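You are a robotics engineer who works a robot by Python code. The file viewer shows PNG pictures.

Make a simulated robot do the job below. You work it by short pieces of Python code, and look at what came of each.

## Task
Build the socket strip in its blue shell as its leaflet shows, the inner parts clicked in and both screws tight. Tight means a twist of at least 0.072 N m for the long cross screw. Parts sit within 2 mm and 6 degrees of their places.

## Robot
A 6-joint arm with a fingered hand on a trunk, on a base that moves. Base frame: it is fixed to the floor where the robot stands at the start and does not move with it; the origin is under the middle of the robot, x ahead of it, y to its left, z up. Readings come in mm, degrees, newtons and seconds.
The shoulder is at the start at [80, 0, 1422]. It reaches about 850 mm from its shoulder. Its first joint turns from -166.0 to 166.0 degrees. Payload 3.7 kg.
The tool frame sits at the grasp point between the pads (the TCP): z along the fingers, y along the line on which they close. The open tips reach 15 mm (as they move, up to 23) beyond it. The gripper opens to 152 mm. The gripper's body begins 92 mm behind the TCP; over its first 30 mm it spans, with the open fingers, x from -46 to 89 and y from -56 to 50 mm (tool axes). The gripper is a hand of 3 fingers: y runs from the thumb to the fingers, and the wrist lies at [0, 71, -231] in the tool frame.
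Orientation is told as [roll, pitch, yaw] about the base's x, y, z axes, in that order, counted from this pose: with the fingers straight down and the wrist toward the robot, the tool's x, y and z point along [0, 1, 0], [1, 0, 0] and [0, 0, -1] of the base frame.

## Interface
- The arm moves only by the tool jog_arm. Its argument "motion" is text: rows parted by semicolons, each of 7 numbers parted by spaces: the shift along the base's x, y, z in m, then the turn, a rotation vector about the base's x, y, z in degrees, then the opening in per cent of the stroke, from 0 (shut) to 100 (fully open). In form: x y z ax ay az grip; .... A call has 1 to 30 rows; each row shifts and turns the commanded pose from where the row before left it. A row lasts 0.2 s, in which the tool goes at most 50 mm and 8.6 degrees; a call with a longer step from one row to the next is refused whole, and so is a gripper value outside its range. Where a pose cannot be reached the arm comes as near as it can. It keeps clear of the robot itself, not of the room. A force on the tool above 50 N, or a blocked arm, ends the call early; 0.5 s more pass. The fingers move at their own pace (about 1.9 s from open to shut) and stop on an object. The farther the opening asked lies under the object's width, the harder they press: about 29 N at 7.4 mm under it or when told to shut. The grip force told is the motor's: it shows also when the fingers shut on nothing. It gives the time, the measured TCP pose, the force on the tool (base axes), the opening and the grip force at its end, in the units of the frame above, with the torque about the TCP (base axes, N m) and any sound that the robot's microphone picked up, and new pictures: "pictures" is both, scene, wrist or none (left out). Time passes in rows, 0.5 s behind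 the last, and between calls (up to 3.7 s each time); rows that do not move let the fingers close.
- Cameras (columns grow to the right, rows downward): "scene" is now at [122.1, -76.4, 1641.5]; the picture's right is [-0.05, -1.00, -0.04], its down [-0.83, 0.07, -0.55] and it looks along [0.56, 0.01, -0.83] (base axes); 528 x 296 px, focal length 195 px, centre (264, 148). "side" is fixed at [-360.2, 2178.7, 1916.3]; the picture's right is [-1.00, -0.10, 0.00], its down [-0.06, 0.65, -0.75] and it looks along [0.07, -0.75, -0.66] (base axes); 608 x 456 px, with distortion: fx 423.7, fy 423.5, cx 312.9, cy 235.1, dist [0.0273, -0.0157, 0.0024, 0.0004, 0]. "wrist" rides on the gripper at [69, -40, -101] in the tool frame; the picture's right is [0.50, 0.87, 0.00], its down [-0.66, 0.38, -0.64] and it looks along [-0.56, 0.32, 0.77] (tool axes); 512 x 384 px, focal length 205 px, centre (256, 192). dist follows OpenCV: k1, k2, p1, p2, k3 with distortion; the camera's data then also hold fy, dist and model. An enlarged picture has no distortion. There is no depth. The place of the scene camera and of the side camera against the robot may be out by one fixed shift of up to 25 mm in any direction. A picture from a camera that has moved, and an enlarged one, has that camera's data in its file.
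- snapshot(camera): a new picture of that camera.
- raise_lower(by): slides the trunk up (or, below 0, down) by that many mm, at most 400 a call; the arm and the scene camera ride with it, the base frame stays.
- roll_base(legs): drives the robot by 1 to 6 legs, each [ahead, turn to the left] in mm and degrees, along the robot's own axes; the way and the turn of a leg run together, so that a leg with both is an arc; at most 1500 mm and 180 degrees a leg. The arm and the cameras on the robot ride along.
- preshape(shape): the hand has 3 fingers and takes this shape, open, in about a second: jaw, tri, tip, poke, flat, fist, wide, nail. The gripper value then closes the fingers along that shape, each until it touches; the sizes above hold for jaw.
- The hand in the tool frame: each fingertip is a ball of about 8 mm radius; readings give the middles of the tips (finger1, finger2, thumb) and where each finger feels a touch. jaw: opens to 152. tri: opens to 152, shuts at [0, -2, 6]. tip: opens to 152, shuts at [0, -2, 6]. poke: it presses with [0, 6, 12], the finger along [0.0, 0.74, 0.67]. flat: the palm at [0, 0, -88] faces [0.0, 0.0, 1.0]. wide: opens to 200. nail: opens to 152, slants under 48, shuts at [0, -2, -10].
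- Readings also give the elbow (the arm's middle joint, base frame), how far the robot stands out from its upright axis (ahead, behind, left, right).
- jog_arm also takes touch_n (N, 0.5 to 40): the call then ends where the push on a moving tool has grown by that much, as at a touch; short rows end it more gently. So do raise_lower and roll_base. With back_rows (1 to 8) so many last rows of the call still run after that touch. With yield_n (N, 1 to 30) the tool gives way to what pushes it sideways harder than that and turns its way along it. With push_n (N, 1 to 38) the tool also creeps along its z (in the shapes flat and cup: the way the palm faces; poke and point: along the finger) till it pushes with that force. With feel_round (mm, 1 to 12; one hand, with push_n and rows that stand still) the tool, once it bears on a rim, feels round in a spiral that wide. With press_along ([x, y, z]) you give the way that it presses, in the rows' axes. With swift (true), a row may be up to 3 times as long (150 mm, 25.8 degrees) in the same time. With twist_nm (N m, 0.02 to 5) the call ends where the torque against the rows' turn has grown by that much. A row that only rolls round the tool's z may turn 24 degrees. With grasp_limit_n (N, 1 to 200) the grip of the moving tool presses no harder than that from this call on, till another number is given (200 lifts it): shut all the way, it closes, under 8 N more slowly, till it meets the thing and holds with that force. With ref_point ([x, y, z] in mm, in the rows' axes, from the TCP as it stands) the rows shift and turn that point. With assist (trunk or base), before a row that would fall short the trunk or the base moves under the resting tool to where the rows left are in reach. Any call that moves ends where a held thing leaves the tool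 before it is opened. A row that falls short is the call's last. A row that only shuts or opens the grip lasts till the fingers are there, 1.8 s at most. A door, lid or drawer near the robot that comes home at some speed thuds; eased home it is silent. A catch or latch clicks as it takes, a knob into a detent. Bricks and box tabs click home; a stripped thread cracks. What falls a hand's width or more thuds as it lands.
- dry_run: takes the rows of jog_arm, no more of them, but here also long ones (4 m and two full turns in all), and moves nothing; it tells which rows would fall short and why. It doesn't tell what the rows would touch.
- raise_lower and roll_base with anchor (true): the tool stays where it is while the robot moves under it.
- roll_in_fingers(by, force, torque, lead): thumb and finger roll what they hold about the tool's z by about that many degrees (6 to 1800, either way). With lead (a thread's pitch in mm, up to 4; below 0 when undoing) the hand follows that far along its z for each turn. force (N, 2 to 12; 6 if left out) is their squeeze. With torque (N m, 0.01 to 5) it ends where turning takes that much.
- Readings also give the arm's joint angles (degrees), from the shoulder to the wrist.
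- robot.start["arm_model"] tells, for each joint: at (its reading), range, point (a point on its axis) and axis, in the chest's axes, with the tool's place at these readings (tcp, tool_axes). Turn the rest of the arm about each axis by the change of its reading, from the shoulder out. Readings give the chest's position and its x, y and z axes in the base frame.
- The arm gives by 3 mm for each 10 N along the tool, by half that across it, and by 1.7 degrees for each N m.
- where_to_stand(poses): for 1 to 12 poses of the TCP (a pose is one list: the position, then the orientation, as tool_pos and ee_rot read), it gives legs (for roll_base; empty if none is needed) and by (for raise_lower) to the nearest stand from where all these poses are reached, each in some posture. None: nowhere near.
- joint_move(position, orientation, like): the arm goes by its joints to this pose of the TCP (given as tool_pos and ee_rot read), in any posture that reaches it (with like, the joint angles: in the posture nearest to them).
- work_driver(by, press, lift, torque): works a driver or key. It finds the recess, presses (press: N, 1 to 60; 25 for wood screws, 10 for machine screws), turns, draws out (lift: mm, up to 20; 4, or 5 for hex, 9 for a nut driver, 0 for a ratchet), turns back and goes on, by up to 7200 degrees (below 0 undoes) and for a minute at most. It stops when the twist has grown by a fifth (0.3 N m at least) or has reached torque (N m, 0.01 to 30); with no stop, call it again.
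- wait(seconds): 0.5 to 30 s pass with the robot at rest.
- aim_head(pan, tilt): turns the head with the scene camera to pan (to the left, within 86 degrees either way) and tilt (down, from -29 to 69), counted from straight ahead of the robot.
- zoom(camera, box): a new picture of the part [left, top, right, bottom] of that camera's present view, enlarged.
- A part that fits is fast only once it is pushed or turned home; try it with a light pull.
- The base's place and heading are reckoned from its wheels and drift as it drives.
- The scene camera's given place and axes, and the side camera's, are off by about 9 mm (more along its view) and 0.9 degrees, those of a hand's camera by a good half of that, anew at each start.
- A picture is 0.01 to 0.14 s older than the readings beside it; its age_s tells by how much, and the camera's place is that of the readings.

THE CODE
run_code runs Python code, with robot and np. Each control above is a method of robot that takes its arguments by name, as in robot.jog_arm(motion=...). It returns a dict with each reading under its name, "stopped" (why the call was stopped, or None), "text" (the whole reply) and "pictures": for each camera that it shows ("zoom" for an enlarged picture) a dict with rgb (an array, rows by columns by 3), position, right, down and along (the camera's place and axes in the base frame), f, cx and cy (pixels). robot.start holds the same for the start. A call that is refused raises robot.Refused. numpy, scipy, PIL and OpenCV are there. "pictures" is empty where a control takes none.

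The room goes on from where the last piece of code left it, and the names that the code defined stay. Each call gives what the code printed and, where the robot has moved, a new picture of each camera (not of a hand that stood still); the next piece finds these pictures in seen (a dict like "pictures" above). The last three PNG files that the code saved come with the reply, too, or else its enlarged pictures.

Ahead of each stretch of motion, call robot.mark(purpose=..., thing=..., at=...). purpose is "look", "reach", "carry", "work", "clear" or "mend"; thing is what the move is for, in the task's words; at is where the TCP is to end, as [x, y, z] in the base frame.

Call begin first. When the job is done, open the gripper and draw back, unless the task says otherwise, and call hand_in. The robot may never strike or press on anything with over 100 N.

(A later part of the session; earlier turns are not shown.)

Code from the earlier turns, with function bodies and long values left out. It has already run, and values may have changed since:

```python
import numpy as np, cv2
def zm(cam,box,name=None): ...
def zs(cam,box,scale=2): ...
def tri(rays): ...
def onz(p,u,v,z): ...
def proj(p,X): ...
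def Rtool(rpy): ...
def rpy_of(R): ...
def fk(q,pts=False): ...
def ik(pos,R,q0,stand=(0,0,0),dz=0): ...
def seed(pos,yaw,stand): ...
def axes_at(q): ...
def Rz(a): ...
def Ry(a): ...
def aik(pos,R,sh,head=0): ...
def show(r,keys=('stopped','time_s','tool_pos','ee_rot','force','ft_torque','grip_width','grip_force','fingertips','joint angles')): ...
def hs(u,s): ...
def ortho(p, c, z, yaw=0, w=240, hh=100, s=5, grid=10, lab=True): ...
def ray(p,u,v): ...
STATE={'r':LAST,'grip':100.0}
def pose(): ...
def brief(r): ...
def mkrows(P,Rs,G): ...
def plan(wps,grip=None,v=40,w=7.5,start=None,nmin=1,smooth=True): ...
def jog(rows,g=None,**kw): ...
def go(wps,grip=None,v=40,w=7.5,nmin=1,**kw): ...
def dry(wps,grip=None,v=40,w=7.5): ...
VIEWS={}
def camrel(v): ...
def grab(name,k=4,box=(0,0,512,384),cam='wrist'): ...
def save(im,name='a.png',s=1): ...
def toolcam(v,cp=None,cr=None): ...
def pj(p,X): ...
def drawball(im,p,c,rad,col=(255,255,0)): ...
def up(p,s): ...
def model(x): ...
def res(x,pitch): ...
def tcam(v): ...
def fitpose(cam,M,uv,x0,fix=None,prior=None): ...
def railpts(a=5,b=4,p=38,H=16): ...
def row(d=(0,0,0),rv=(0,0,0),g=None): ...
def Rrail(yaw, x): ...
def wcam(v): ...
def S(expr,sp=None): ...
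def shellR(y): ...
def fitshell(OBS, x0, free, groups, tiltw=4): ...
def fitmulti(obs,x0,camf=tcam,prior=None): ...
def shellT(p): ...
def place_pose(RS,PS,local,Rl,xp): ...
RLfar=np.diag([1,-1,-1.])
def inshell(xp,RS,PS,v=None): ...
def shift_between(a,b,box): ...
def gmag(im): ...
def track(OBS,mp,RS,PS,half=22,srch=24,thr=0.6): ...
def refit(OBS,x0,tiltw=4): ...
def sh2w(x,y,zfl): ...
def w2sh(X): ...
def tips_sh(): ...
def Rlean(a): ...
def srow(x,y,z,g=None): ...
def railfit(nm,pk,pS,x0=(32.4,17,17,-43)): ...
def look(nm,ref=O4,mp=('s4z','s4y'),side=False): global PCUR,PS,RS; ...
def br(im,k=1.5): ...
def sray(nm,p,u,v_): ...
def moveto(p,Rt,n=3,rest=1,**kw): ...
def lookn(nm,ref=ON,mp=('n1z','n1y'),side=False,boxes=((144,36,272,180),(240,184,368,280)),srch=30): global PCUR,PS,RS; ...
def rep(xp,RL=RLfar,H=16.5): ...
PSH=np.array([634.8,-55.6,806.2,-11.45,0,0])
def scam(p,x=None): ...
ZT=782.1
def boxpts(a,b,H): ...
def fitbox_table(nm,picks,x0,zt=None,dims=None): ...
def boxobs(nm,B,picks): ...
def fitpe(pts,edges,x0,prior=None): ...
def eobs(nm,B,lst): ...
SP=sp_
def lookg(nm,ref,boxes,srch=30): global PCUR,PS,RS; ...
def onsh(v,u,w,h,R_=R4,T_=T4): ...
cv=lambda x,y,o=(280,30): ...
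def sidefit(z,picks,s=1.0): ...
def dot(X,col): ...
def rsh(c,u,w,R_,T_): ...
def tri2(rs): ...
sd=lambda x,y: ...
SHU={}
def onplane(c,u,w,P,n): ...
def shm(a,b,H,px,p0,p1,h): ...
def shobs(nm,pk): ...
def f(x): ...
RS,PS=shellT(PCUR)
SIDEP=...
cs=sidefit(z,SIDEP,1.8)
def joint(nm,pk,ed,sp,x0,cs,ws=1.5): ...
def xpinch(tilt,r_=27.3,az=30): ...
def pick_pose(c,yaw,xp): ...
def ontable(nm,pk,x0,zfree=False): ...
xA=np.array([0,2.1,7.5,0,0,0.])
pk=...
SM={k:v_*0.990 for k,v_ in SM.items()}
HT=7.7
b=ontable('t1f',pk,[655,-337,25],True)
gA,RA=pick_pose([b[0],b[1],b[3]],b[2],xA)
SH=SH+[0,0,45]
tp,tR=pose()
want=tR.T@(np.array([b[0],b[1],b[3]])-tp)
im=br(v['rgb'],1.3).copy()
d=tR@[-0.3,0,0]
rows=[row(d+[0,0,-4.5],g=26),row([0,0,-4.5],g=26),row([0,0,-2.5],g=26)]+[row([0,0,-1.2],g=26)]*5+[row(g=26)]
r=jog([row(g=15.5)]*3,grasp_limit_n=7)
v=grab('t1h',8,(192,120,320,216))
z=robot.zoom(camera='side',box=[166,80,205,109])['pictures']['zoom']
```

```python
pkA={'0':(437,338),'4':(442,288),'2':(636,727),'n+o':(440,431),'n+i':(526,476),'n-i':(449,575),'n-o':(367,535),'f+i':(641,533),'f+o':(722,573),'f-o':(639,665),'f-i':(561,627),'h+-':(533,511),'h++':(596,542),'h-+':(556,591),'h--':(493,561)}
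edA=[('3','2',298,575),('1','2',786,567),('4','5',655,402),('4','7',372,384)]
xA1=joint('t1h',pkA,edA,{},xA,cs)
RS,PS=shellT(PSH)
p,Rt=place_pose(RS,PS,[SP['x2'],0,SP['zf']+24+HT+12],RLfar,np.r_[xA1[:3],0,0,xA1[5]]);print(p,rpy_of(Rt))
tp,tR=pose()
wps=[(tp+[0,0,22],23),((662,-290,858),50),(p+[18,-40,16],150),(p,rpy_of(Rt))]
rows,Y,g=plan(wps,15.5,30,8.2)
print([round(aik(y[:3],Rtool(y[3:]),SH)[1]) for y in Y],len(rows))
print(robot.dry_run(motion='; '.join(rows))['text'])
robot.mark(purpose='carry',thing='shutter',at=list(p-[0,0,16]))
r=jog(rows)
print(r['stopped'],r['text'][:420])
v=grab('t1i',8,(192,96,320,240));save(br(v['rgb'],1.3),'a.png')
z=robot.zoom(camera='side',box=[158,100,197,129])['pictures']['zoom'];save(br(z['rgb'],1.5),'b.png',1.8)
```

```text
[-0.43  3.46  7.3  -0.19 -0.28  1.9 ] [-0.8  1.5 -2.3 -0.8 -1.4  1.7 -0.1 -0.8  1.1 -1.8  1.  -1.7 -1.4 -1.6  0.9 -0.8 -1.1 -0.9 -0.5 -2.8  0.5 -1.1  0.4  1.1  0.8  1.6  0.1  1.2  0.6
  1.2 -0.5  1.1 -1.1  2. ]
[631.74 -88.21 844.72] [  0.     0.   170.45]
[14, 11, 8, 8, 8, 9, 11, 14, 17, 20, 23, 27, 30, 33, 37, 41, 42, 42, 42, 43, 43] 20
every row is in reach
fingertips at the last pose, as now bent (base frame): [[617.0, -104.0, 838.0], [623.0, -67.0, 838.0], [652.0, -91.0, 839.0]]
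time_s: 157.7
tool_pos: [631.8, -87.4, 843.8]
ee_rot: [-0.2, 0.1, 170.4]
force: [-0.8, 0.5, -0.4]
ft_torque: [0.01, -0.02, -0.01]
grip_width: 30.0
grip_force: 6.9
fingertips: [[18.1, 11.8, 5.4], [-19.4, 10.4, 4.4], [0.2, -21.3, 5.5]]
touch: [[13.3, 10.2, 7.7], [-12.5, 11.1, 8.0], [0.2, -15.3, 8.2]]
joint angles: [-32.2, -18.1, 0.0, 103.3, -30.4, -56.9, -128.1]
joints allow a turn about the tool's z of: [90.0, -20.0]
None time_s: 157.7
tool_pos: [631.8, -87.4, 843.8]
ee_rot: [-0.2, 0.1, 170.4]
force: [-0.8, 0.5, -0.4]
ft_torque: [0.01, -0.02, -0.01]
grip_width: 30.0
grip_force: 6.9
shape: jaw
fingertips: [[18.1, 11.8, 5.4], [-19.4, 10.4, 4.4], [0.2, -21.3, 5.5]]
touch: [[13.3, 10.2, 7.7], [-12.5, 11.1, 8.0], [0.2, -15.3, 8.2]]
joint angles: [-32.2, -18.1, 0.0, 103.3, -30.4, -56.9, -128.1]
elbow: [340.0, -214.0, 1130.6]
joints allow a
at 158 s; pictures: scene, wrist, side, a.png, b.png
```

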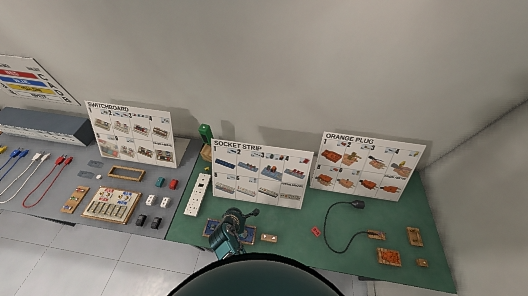

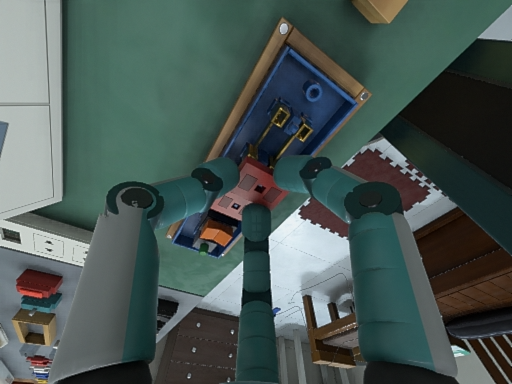

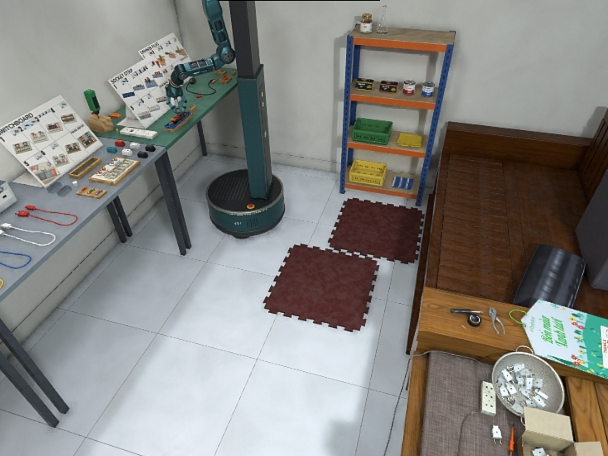

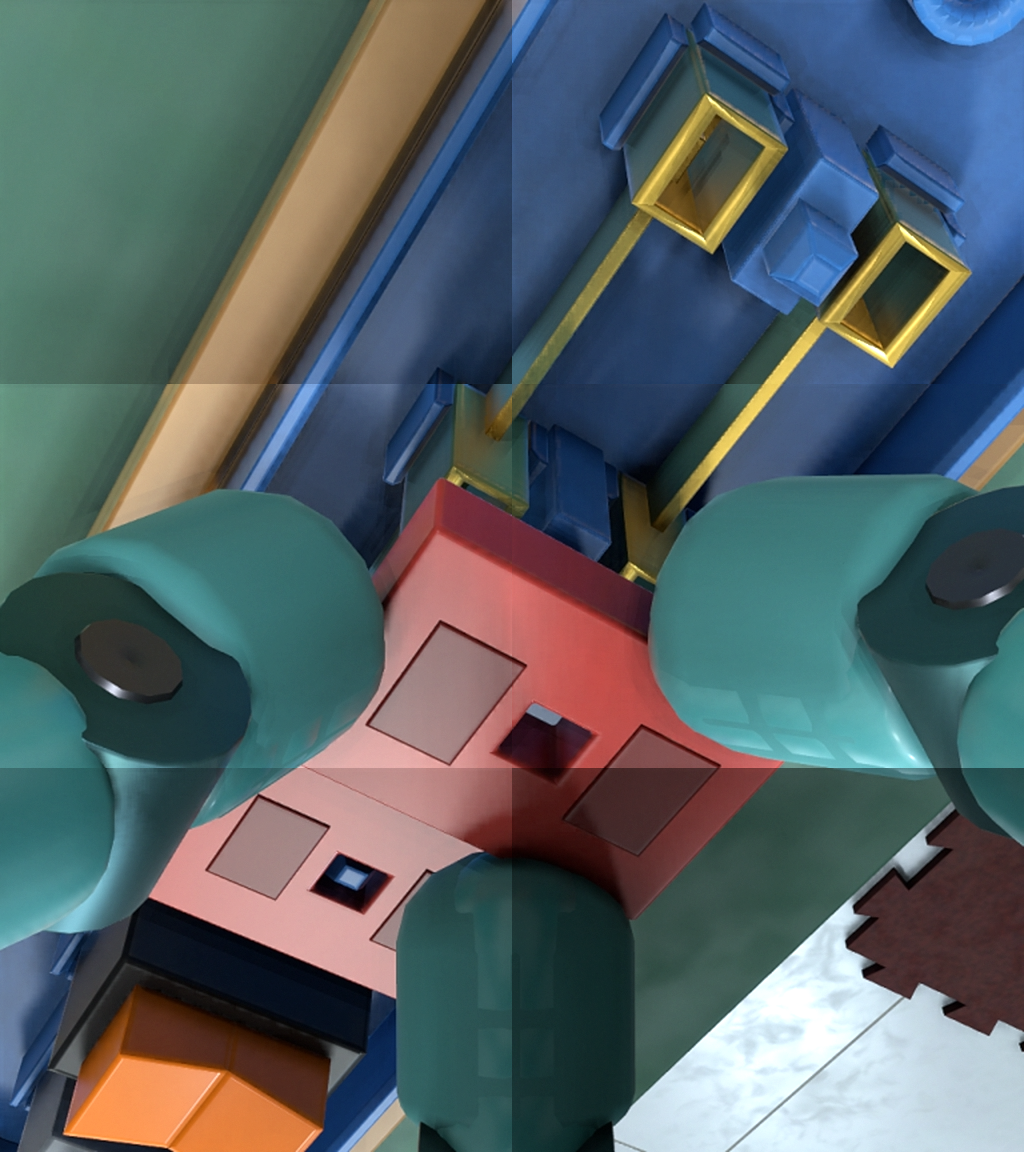

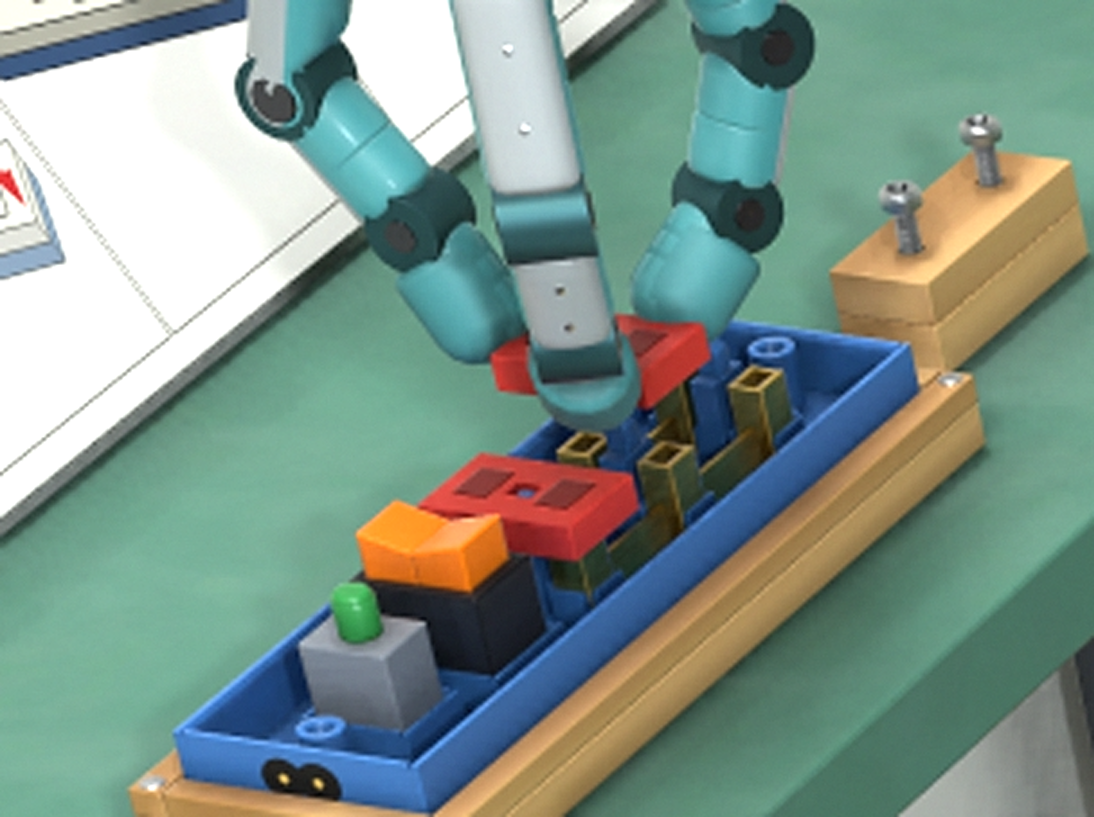

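```python
OA=[('t1i',e,u,v_) for e,u,v_ in [('x2+43,13.5,zf+16.5',706,91),('x2+43,5.5,zf+16.5',788,148),('x2+33,5.5,zf+16.5',712,254),('x2+33,13.5,zf+16.5',631,202),('x2+43,-5.5,zf+16.5',900,220),('x2+43,-13.5,zf+16.5',972,271),('x2+33,-13.5,zf+16.5',890,367),('x2+33,-5.5,zf+16.5',820,318),('x2+38+tl,to,zf',667,13),('x2+38-tl,to,zf',600,118),('x2+tl,to,zf',438,367),('x2-tl,to,zf',385,447),('x2+5,13.5,zf+16.5',454,466),('x2+5,-5.5,zf+16.5',632,561),('x2-38,0,zp',351,876),('XS+11,15,zf+23.3',127,960),('XS+8,12,zf+33.2',121,1053),('XS+8,-12,zf+33.2',324,1127),('XS-8,12,zf+33.2',65,1133)]]
PCUR=refit(OA,PSH);RS,PS=shellT(PCUR)
for nm,ex,u,v_ in OA: print((pj(wcam(VIEWS[nm]),RS@S(ex)+PS)-[u,v_]).round(1),end=' ')
print()
cs=sidefit(z,SIDEP[:2]+[SIDEP[3],SIDEP[-1],('x2+43,-13.5,zf+16.5',(784,371)),('x2-5,-13.5,zf+16.5',(672,467))],1.8)
pkB={'0':(437,528),'4':(443,478),'2':(634,919),'n+o':(440,620),'n+i':(527,665),'n-i':(448,764),'n-o':(366,724),'f+i':(641,724),'f+o':(721,766),'f-o':(639,856),'f-i':(562,818),'h+-':(532,700),'h++':(597,735),'h-+':(558,783),'h--':(492,751)}
xa=joint('t1i',pkB,[],{},xA1,cs);rep(xa,H=HT)
xB=joint('t1i',pkB,[],{'3':(491,358),'7':(497,391),'1':(706,324),'5':(711,358)},xA1,cs);rep(xB,H=HT);print(SP['x2'])
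```

```text
shell [634.21 -55.45 807.66 -11.4    0.16   0.  ] n 19 rms 1.39 med 0.82
[-0.1  1.3] [ 0.8 -0. ] [ 0.7 -0.9] [ 0.7 -0.1] [-2.8  0.8] [0.3 0.2] [ 2.6 -0.3] [-1.1  2.1] [-1.3 -0.2] [-0.3 -2.4] [-0.3  1.1] [ 2.7 -1. ] [-0.3 -0.9] [-2.5 -0.6] [1.4 1.1] [-2.8 -3. ] [1.1 0. ] [0.7 1.3] [-0.3  0.2] 
[-0.07 -0.75 -0.76 -1.29  7.98 -7.16] [ 0.2 -0.3  0.1  0.3  0.8 -0.3 -0.2  0.1 -0.2  0.1 -0.7  0.1]
[-0.47  3.47  7.5  -1.17 -0.02  1.95] [-0.4  0.9 -1.2 -0.8  0.2  2.5  0.2 -0.3  0.  -0.3  2.1 -0.8 -0.1 -1.7  0.7  0.2 -0.2 -0.8 -0.8 -1.3 -0.7 -0.7  1.3  2.8 -0.3  0.1 -2.1  0.4  1.5
  1.6]
part [31.34  0.47 28.73] turn [-1.04  0.05 -0.15] foot [31.33  0.33 33.51]
[-0.42  3.46  7.44 -0.82 -0.27  2.05] [ 0.2  0.9 -1.4 -0.7  0.1  2.3  0.6 -0.1  0.4 -0.3  2.1 -0.5 -0.  -1.2  1.  -0.2 -0.1 -1.4 -0.8 -1.5 -0.6 -0.7  1.6  2.8 -0.1 -0.1 -2.   0.4  1.6
  1.8 -3.1 -0.8  0.7  2.  -5.1 -0.6 -0.5  0.5]
part [31.39  0.48 28.79] turn [-0.7   0.31 -0.24] foot [31.34  0.38 33.57]
32.25286344359861
at 158 s; pictures: none, as the robot has not moved
```

```python
robot.mark(purpose='work',thing='shutter',at=list(pose()[0]-[0,0,16]))
r=jog([srow(0.6,-0.2,-3),srow(0.3,-0.15,-3.5),srow(0,0,-2.5)]+[srow(0,0,-1.5)]*6+[row()],touch_n=3)
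print(r['stopped'],r['text'][:460])
v=grab('t1j',8,(192,96,320,240));save(br(v['rgb'],1.3),'a.png')
z=robot.zoom(camera='side',box=[158,100,197,129])['pictures']['zoom'];save(br(z['rgb'],1.5),'b.png',1.8)
O=track(OA,{'t1i':'t1j'},RS,PS,srch=30);PCUR=refit(O,PCUR);RS,PS=shellT(PCUR);rep(xB,H=HT)
```

```text
time_s: 160.0
tool_pos: [630.5, -88.8, 829.3]
ee_rot: [-0.3, 0.0, 170.3]
force: [0.2, -0.9, 1.8]
ft_torque: [0.02, 0.01, 0.0]
grip_width: 31.0
grip_force: 4.7
fingertips: [[19.6, 10.9, 5.0], [-19.4, 10.4, 4.4], [-0.2, -22.5, 5.3]]
touch: [[13.3, 11.2, 7.5], [-15.4, 11.2, 8.6], [0.0, -14.8, 7.3]]
joint angles: [-32.1, -17.8, 0.0, 100.1, -31.3, -54.4, -126.3]
joints allow a turn about the tool's z of: [100.0, -20.0]
stopped in row 9: the force on the tool changed by as much as was asked; the commanded pose now lies on the row's line, as far along as the tool got
stopped in row 9: the force on the tool changed by as much as was asked; the commanded pose now lies on the row's line, as far along as the tool got time_s: 160.0
tool_pos: [630.5, -88.8, 829.3]
ee_rot: [-0.3, 0.0, 170.3]
force: [0.2, -0.9, 1.8]
ft_torque: [0.02, 0.01, 0.0]
grip_width: 31.0
grip_force: 4.7
shape: jaw
fingertips: [[19.6, 10.9, 5.0], [-19.4, 10.4, 4.4], [-0.2, -22.5, 5.3]]
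touch: [[13.3, 11.2, 7.5], [-15.4, 11.2, 8.6], [0.0, -14.8, 7.3]]
joint angles: [-32.1, -17.8, 0.0, 100.1, -31.3, -54.4, -126.3]
elbow: [341.6, -211.4, 1130.4]
joints allow a turn about the tool's z of: [100.0, -20.0]

shell [633.77 -56.24 806.53 -11.29   0.3    0.08] n 14 rms 1.81 med 1.17
part [32.14 -0.35 15.49] turn [-0.7   0.28 -0.46] foot [32.1  -0.44 20.27]
at 160 s; pictures: scene, wrist, side, a.png, b.png
```

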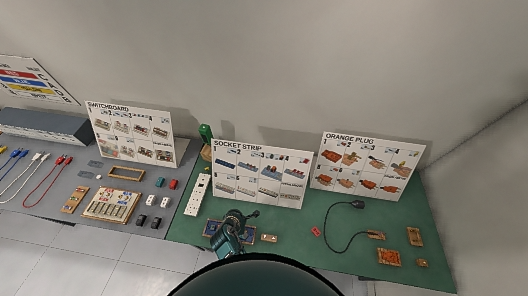

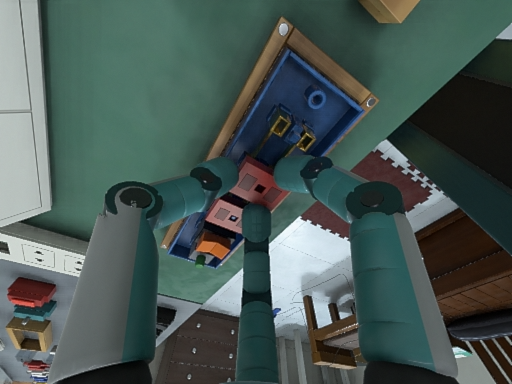

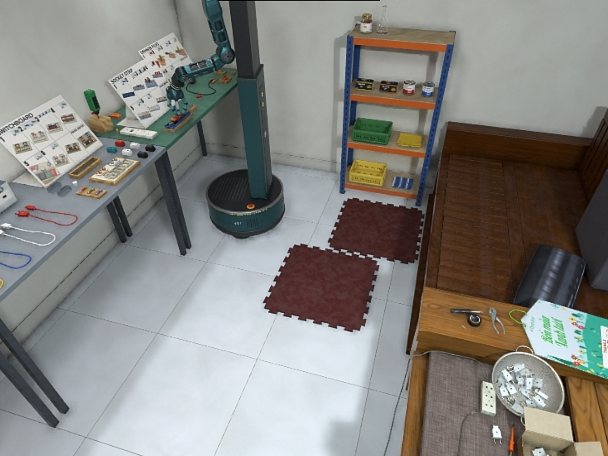

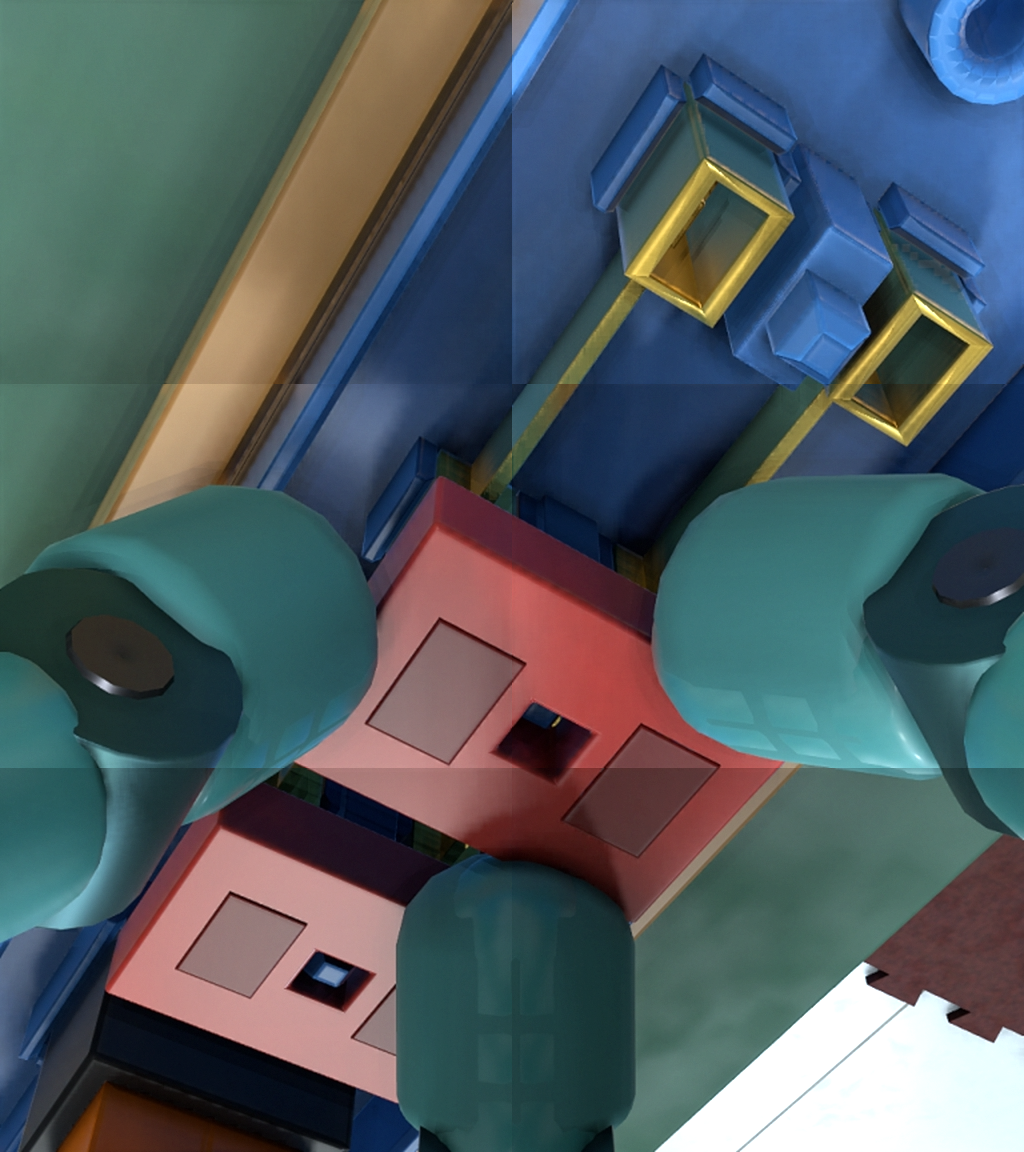

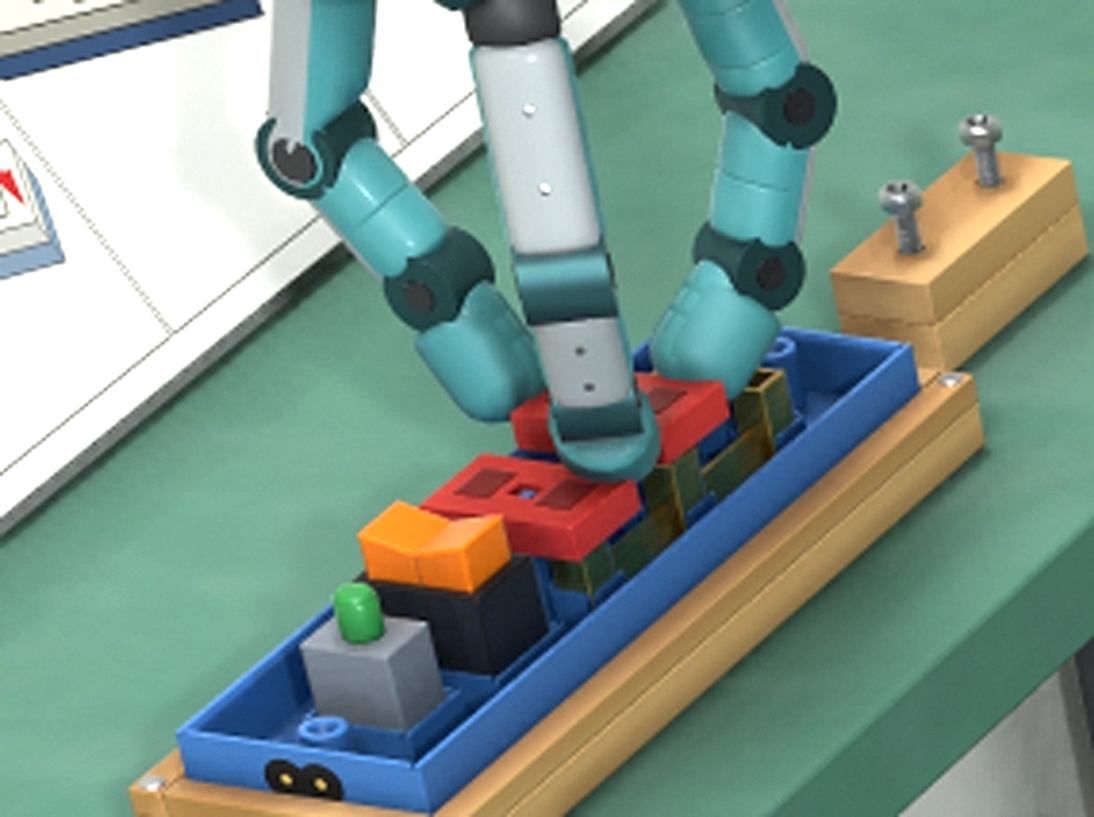

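```python
r=jog([srow(0.3,0,1.2,g=23),srow(0.5,0,1.5,g=24),srow(0,0,3,g=24),srow(-0.4,-1.5,3,g=24),srow(-0.4,-1.8,1,g=3),row(g=3)],grasp_limit_n=200)
print(r['stopped'],r['text'][:400]);print(tips_sh())
z=robot.zoom(camera='side',box=[158,100,197,129])['pictures']['zoom'];save(br(z['rgb'],1.5),'b.png',1.8)
v=grab('t1k',8,(192,96,320,240));save(br(v['rgb'],1.3),'a.png')
```

```text
time_s: 161.7
tool_pos: [626.9, -88.1, 838.8]
ee_rot: [-0.2, 0.0, 170.3]
force: [-0.7, -0.9, -0.8]
ft_torque: [-0.01, 0.0, 0.01]
grip_width: 8.5
grip_force: 0.0
fingertips: [[6.8, 4.1, 4.2], [-8.1, 4.6, 3.7], [-0.1, -8.9, 4.8]]
joint angles: [-32.9, -18.7, 0.0, 103.0, -31.1, -56.5, -126.7]
joints allow a turn about the tool's z of: [90.0, -20.0]
None time_s: 161.7
tool_pos: [626.9, -88.1, 838.8]
ee_rot: [-0.2, 0.0, 170.3]
force: [-0.7, -0.9, -0.8]
ft_torque: [-0.01, 0.0, 0.01]
grip_width: 8.5
grip_force: 0.0
shape: jaw
fingertips: [[6.8, 4.1, 4.2], [-8.1, 4.6, 3.7], [-0.1, -8.9, 4.8]]
joint angles: [-32.9, -18.7, 0.0, 103.0, -31.1, -56.5, -126.7]
elbow: [339.2, -214.8, 1132.8]
joints allow a turn about the tool's z of: [90.0, -20.0]
trunk trav
[[39.35 -4.48 40.71]
 [24.47 -5.39 41.18]
 [32.1   8.32 40.13]]
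at 162 s; pictures: scene, wrist, side, b.png, a.png
```

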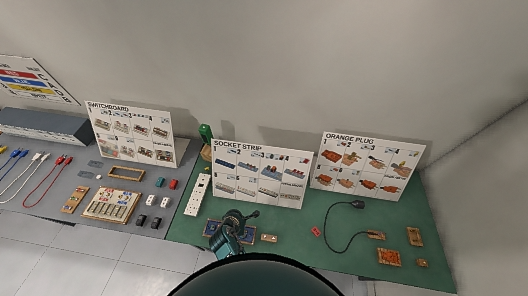

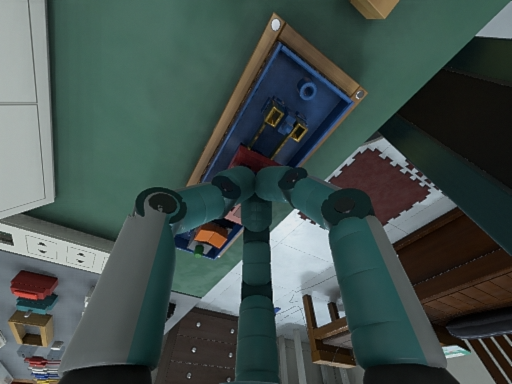

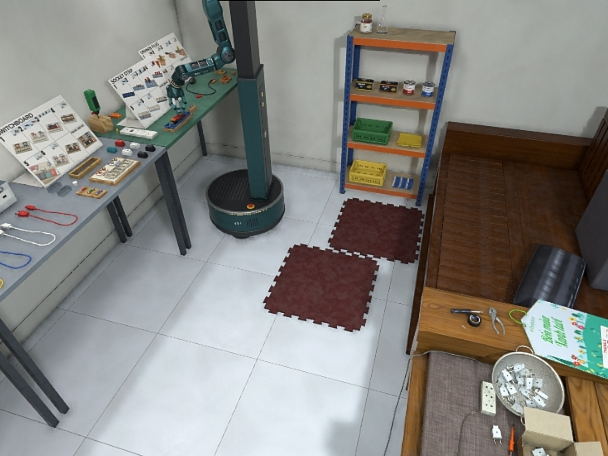

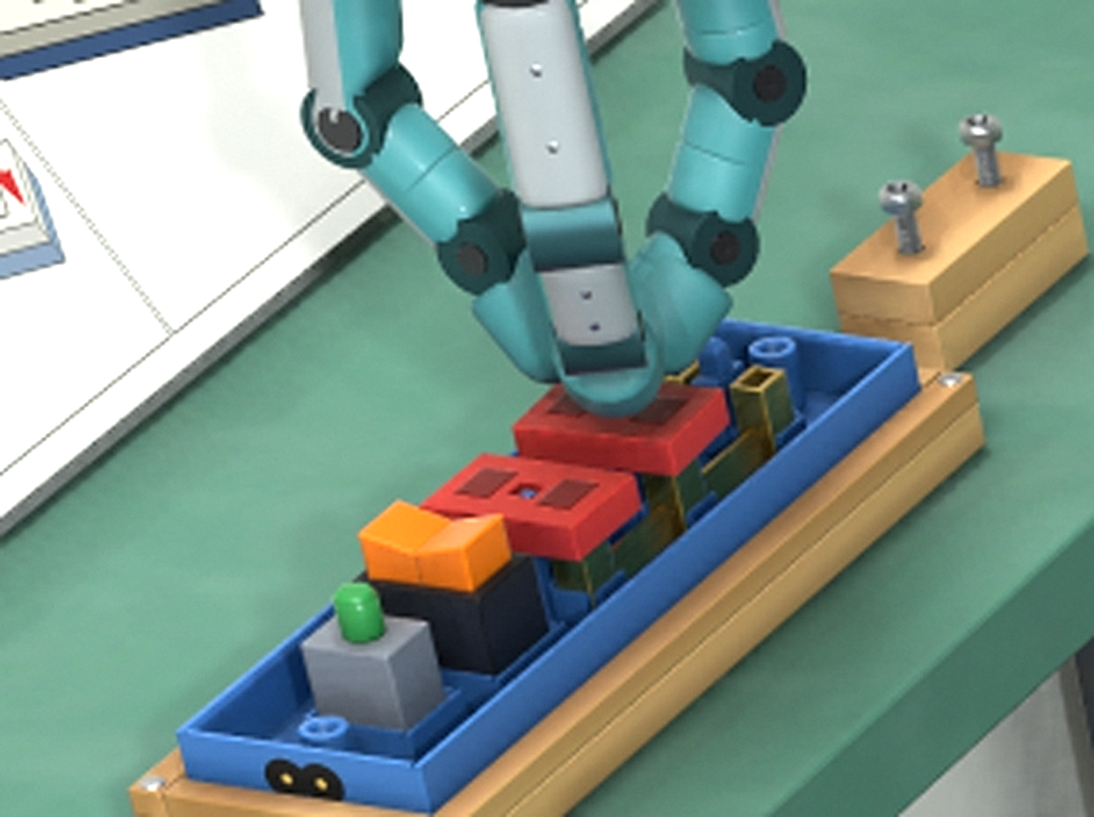

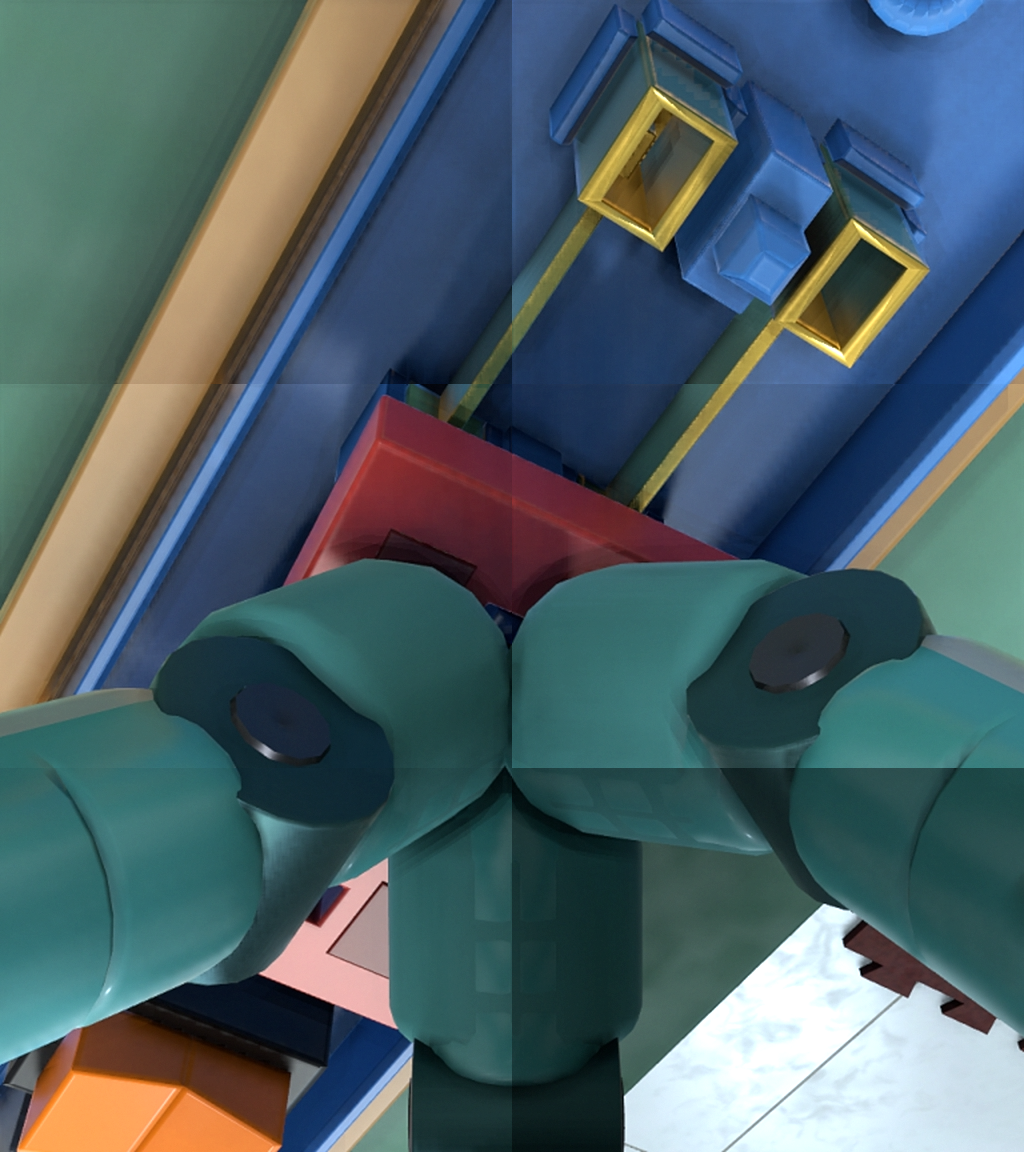

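```python
r=jog([srow(0.2,0.3,-2.5),srow(0,0,-2)]+[srow(0,0,-1.2)]*6+[row()],touch_n=6)
print(r['stopped'],r['text'][:500]);print(tips_sh())
z=robot.zoom(camera='side',box=[158,100,197,129])['pictures']['zoom'];save(br(z['rgb'],1.5),'b.png',1.8)
```

```text
time_s: 163.4
tool_pos: [628.5, -88.5, 834.9]
ee_rot: [-0.3, 0.1, 170.3]
force: [-0.3, 0.4, 2.2]
ft_torque: [0.01, -0.02, -0.06]
grip_width: 4.2
grip_force: 0.0
fingertips: [[9.4, 4.9, 6.5], [-8.6, 4.7, 6.0], [-0.4, -9.8, 6.2]]
touch: [[8.5, 3.5, 16.6], [-5.8, 5.5, 15.1], [2.4, -11.7, 15.4]]
joint angles: [-32.6, -18.4, 0.0, 101.6, -31.3, -55.4, -126.3]
joints allow a turn about the tool's z of: [100.0, -20.0]
heard: snap
stopped in row 6: the force on the tool changed by as much as was asked; the commanded pose now lies on the row's line, as far along as the tool got
stopped in row 6: the force on the tool changed by as much as was asked; the commanded pose now lies on the row's line, as far along as the tool got time_s: 163.4
tool_pos: [628.5, -88.5, 834.9]
ee_rot: [-0.3, 0.1, 170.3]
force: [-0.3, 0.4, 2.2]
ft_torque: [0.01, -0.02, -0.06]
grip_width: 4.2
grip_force: 0.0
shape: jaw
fingertips: [[9.4, 4.9, 6.5], [-8.6, 4.7, 6.0], [-0.4, -9.8, 6.2]]
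touch: [[8.5, 3.5, 16.6], [-5.8, 5.5, 15.1], [2.4, -11.7, 15.4]]
joint angles: [-32.6, -18.4, 0.0, 101.6, -31.3, -55.4, -126.3]
elbow: [344.1, -214.8, 1129.4]
joints allow a turn about the tool's z of: [100.0, -20.0]
trunk travel left (down, up): [-826.0, 14.0]
[[42.06 -3.53 34.49]
 [24.06 -3.84 34.99]
 [31.86 10.89 34.85]]
at 163 s; pictures: scene, wrist, side, b.png
```

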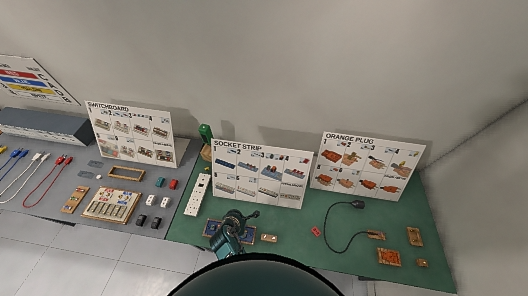

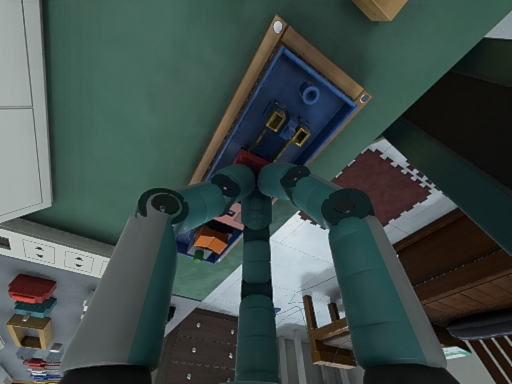

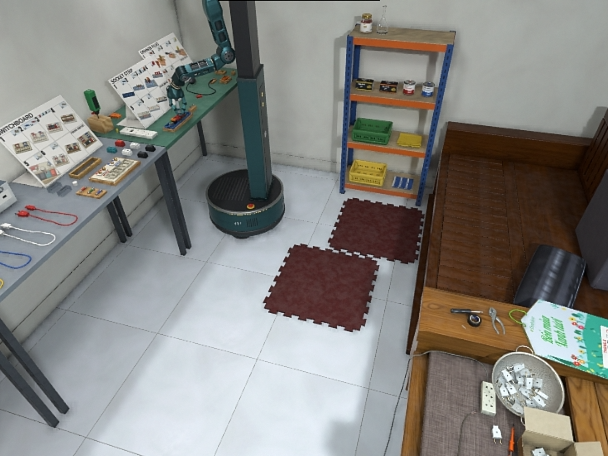

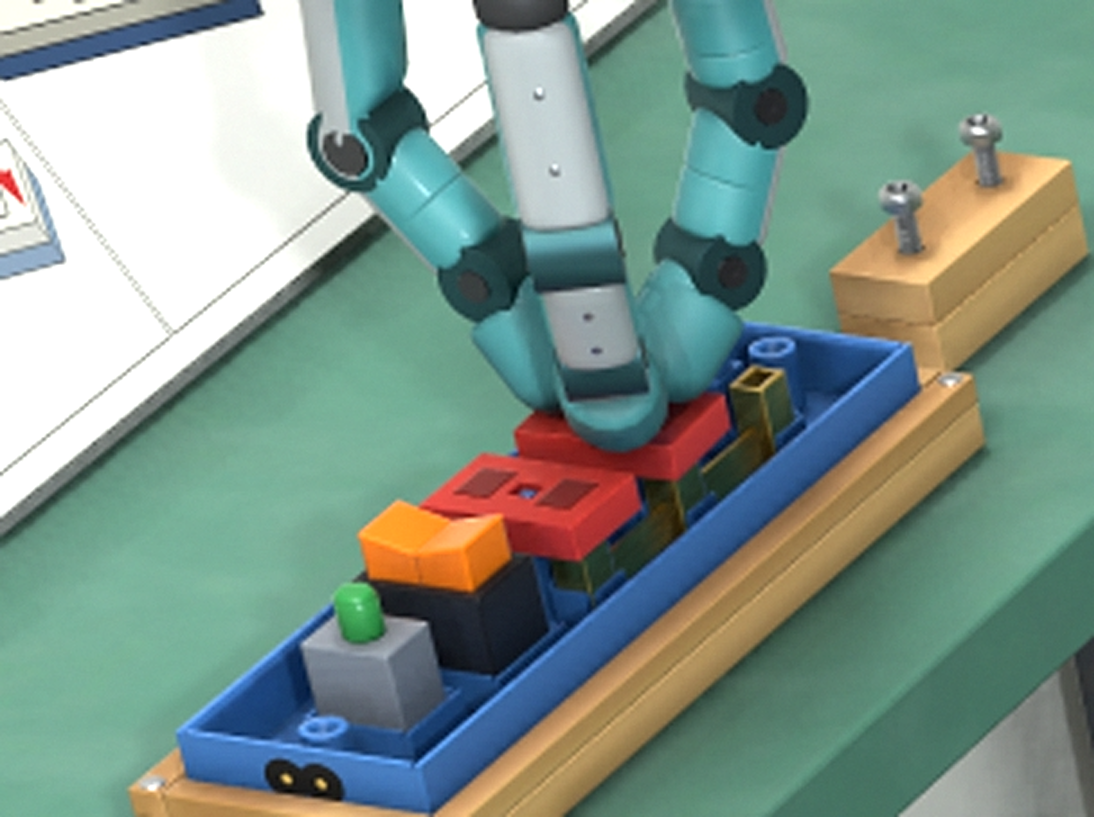

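```python
xA=np.array([0,2.8,7.5,0,0,0.])
g2,R2=pick_pose([621.5,-431.3,ZT+HT-0.5],35,xA)
tp,tR=pose()
wps=[(tp+[0,0,22],168),((655,-230,866),110),(g2+[4,16,42],43),(g2+[0,0,15],35)]
rows,Y,g=plan(wps,26,32,8.2)
rows[0]=' '.join(rows[0].split()[:6]+['3'])
print([round(aik(y[:3],Rtool(y[3:]),SH)[1]) for y in Y],len(rows),robot.dry_run(motion='; '.join(rows))['text'][:60])
robot.mark(purpose='reach',thing='shutter',at=list(g2))
r=jog(rows)
print(r['stopped'],r['text'][:330])
v=grab('t2a',8,(192,120,320,216))
tp,tR=pose();want=tR.T@(np.array([621.5,-431.3,ZT+HT-0.5])-tp);print(want)
save(br(v['rgb'],1.3),'a.png')
```

```text
[45, 42, 40, 40, 40, 40, 41, 39, 36, 34, 32, 31, 29, 28, 26, 25, 23, 24, 26] 18 every row is in reach
fingertips at the last pose, as now be
time_s: 167.4
tool_pos: [618.2, -431.3, 812.4]
ee_rot: [0.0, -0.2, 35.2]
force: [0.0, -0.3, -0.3]
ft_torque: [-0.03, 0.01, 0.03]
grip_width: 39.1
grip_force: 0.2
fingertips: [[24.7, 14.4, 5.8], [-23.8, 13.3, 5.5], [-0.1, -27.9, 6.6]]
joint angles: [38.4, 11.3, 0.0, 65.2, -38.0, -89.6, -69.2]
joints allow a turn about the tool's z of: [260.0, -90.0]
None time_s: 167.4
tool_pos: [618.2, -431.3, 812.4]
ee_rot: [0.0, -0.2, 35.2]
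force: [0.0, -0.3, -0.3]
ft_torque: [-0.03, 0.01, 0.03]
grip_width: 39.1
grip_force: 0.2
shape: jaw
fingertips: [[24.7, 14.4, 5.8], [-23.8, 13.3, 5.5], [-0.1, -27.9, 6.6]]
joint angles: [38.4, 11.3, 0.0, 65.2, -38.0, -89.6, -69.2]
elbow: [483.7, -239.2, 114
[-1.9   2.62 23.11]
at 167 s; pictures: scene, wrist, side, a.png
```

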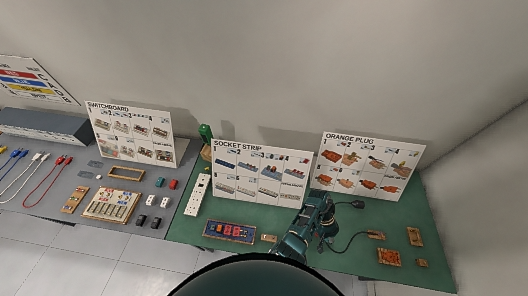

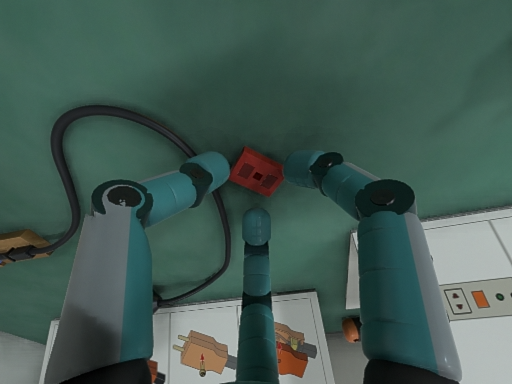

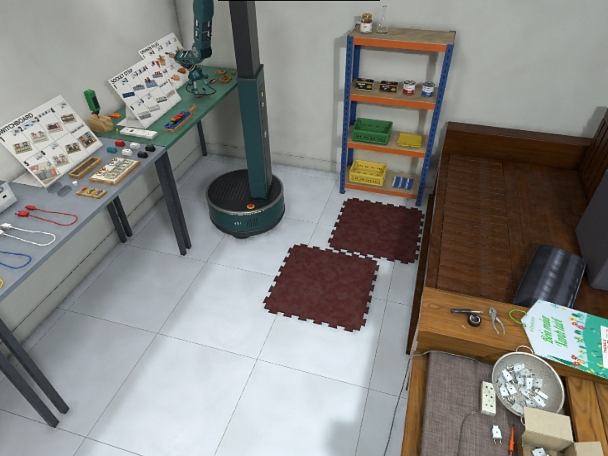

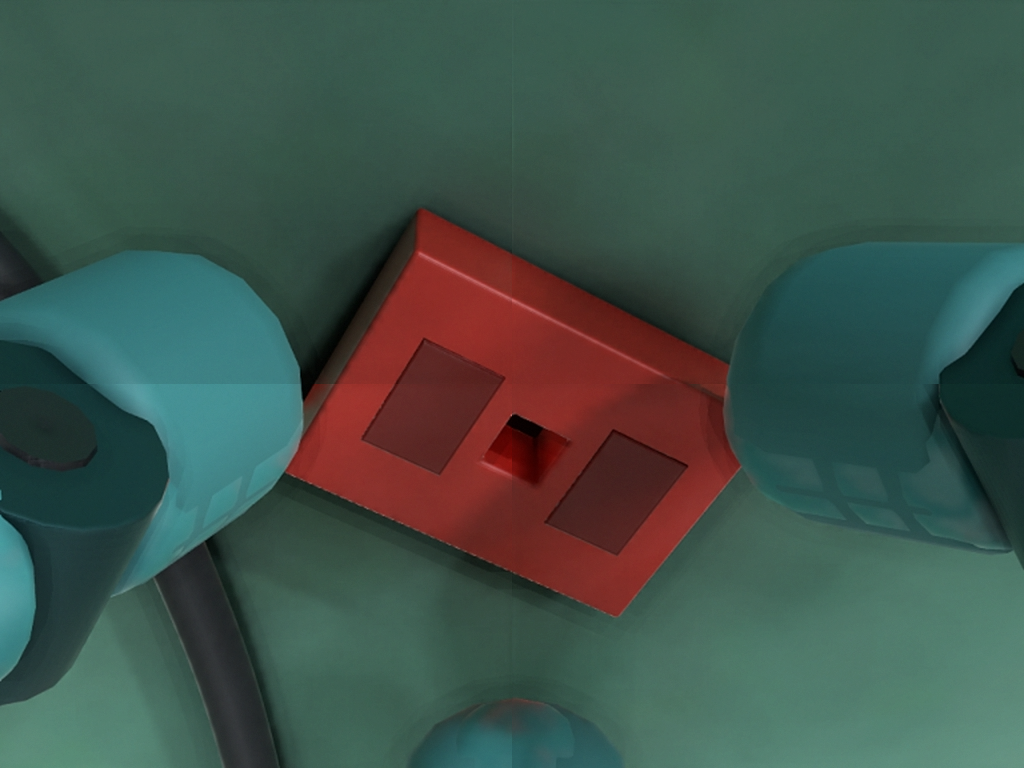

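```python
pk={'0':(419,250),'4':(421,208),'2':(619,617),'n+o':(424,337),'n+i':(505,377),'n-i':(440,474),'n-o':(361,438),'f+i':(613,429),'f+o':(688,465),'f-o':(618,555),'f-i':(544,522),'h+-':(513,413),'h++':(573,440),'h-+':(539,485),'h--':(481,459)}
x=joint('t2a',pk,[('3','2',286,473),('1','2',741,467)],{},[0,2,23,0,0,0],cs)
tp,tR=pose();d=tR@np.r_[x[:2]-[0,2.6],0];print(d,x[2]-7.4)
h=x[2]-7.4-3
rows=[row(d*0.6+[0,0,-h*0.38],[0,0,-x[5]*0.5],g=26),row(d*0.4+[0,0,-h*0.38],[0,0,-x[5]*0.5],g=26),row([0,0,-h*0.24],g=26)]+[row([0,0,-1.2],g=26)]*5+[row(g=26)]
r=jog(rows,touch_n=2)
print(r['stopped'],r['text'][:300])
if r['stopped']:
    r=jog([row(g=15.5)]*3,grasp_limit_n=7)
    print(r['stopped'],r['text'][:400])
v=grab('t2b',8,(192,120,320,216));save(br(v['rgb'],1.3),'a.png')
```

```text
[-2.08  2.75 23.09 -0.06 -0.47 -0.17] [-1.9  1.4 -0.2 -0.3 -1.3  1.7  0.6 -0.   0.8 -0.8  0.5 -0.7  0.8 -0.5  0.5 -0.7  0.2 -0.6 -0.4 -1.1  1.  -1.2  0.5 -0.8  0.   0.5 -0.8  3.5 -1.4
  2.4  0.2  0.3]
[ 1.32 -1.61  0.  ] 15.692769192568262
time_s: 169.4
tool_pos: [619.3, -434.6, 795.9]
ee_rot: [0.1, -0.1, 35.1]
force: [-0.4, -0.4, 0.6]
ft_torque: [0.03, -0.01, -0.02]
grip_width: 39.4
grip_force: 0.0
fingertips: [[24.7, 14.4, 5.8], [-23.8, 13.3, 5.5], [-0.1, -27.9, 6.6]]
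joint angles: [38.7, 13.3, 0.0, 58.7, -38.1, -85.9, -66.6]
joints allow a turn about the tool's z of: [260.0, -90.0]
stopped in row 8: the force on the tool changed by as much as was asked; the commanded pose now lies on the row's line, as far along as the tool got
stopped in row 8: the force on the tool changed by as much as was asked; the commanded pose now lies on the row's line, as far along as the tool got time_s: 169.4
tool_pos: [619.3, -434.6, 795.9]
ee_rot: [0.1, -0.1, 35.1]
force: [-0.4, -0.4, 0.6]
ft_torque: [0.03, -0.01, -0.02]
grip_width: 39.4
grip_force: 0.0
shape: jaw
fingertips: [[24.7, 14.4, 5.8], [-23.8, 13.3, 5.5], [-0.1, -27.9, 6.6]]
joint angles: [38.7, 13.3, 0.0, 58.7, -38.1, -85.9, -6
time_s: 170.5
tool_pos: [619.3, -434.5, 795.6]
ee_rot: [0.2, -0.2, 35.1]
force: [0.0, -0.4, 0.0]
mean force: [0.19, 0.07, 0.49]
ft_torque: [-0.01, -0.02, 0.0]
grip_width: 30.3
grip_force: 6.5
fingertips: [[18.6, 10.8, 5.2], [-19.0, 11.1, 4.6], [1.0, -20.3, 4.8]]
touch: [[12.6, 10.9, 6.9], [-13.2, 11.5, 7.5], [-0.3, -15.6, 7.4]]
joint angles: [38.7, 13.3, 0.0, 58.6, -38.0, -85.9, -66.6]
joints allow a turn about the tool's z of: [260.0, -90.0]
None time_s: 170.5
tool_pos: [619.3, -434.5, 795.6]
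ee_rot: [0.2, -0.2, 35.1]
force: [0.0, -0.4, 0.0]
mean force: [0.19, 0.07, 0.49]
ft_torque: [-0.01, -0.02, 0.0]
grip_width: 30.3
grip_force: 6.5
shape: jaw
fingertips: [[18.6, 10.8, 5.2], [-19.0, 11.1, 4.6], [1.0, -20.3, 4.8]]
touch: [[12.6, 10.9, 6.9], [-13.2, 11.5, 7.5], [-0.3, -15.6, 7.4]]
joint angles: [38.7, 13.3, 0.0, 58.6, -38.0, -85.9, -66.6]
at 170 s; pictures: scene, wrist, side, a.png
```

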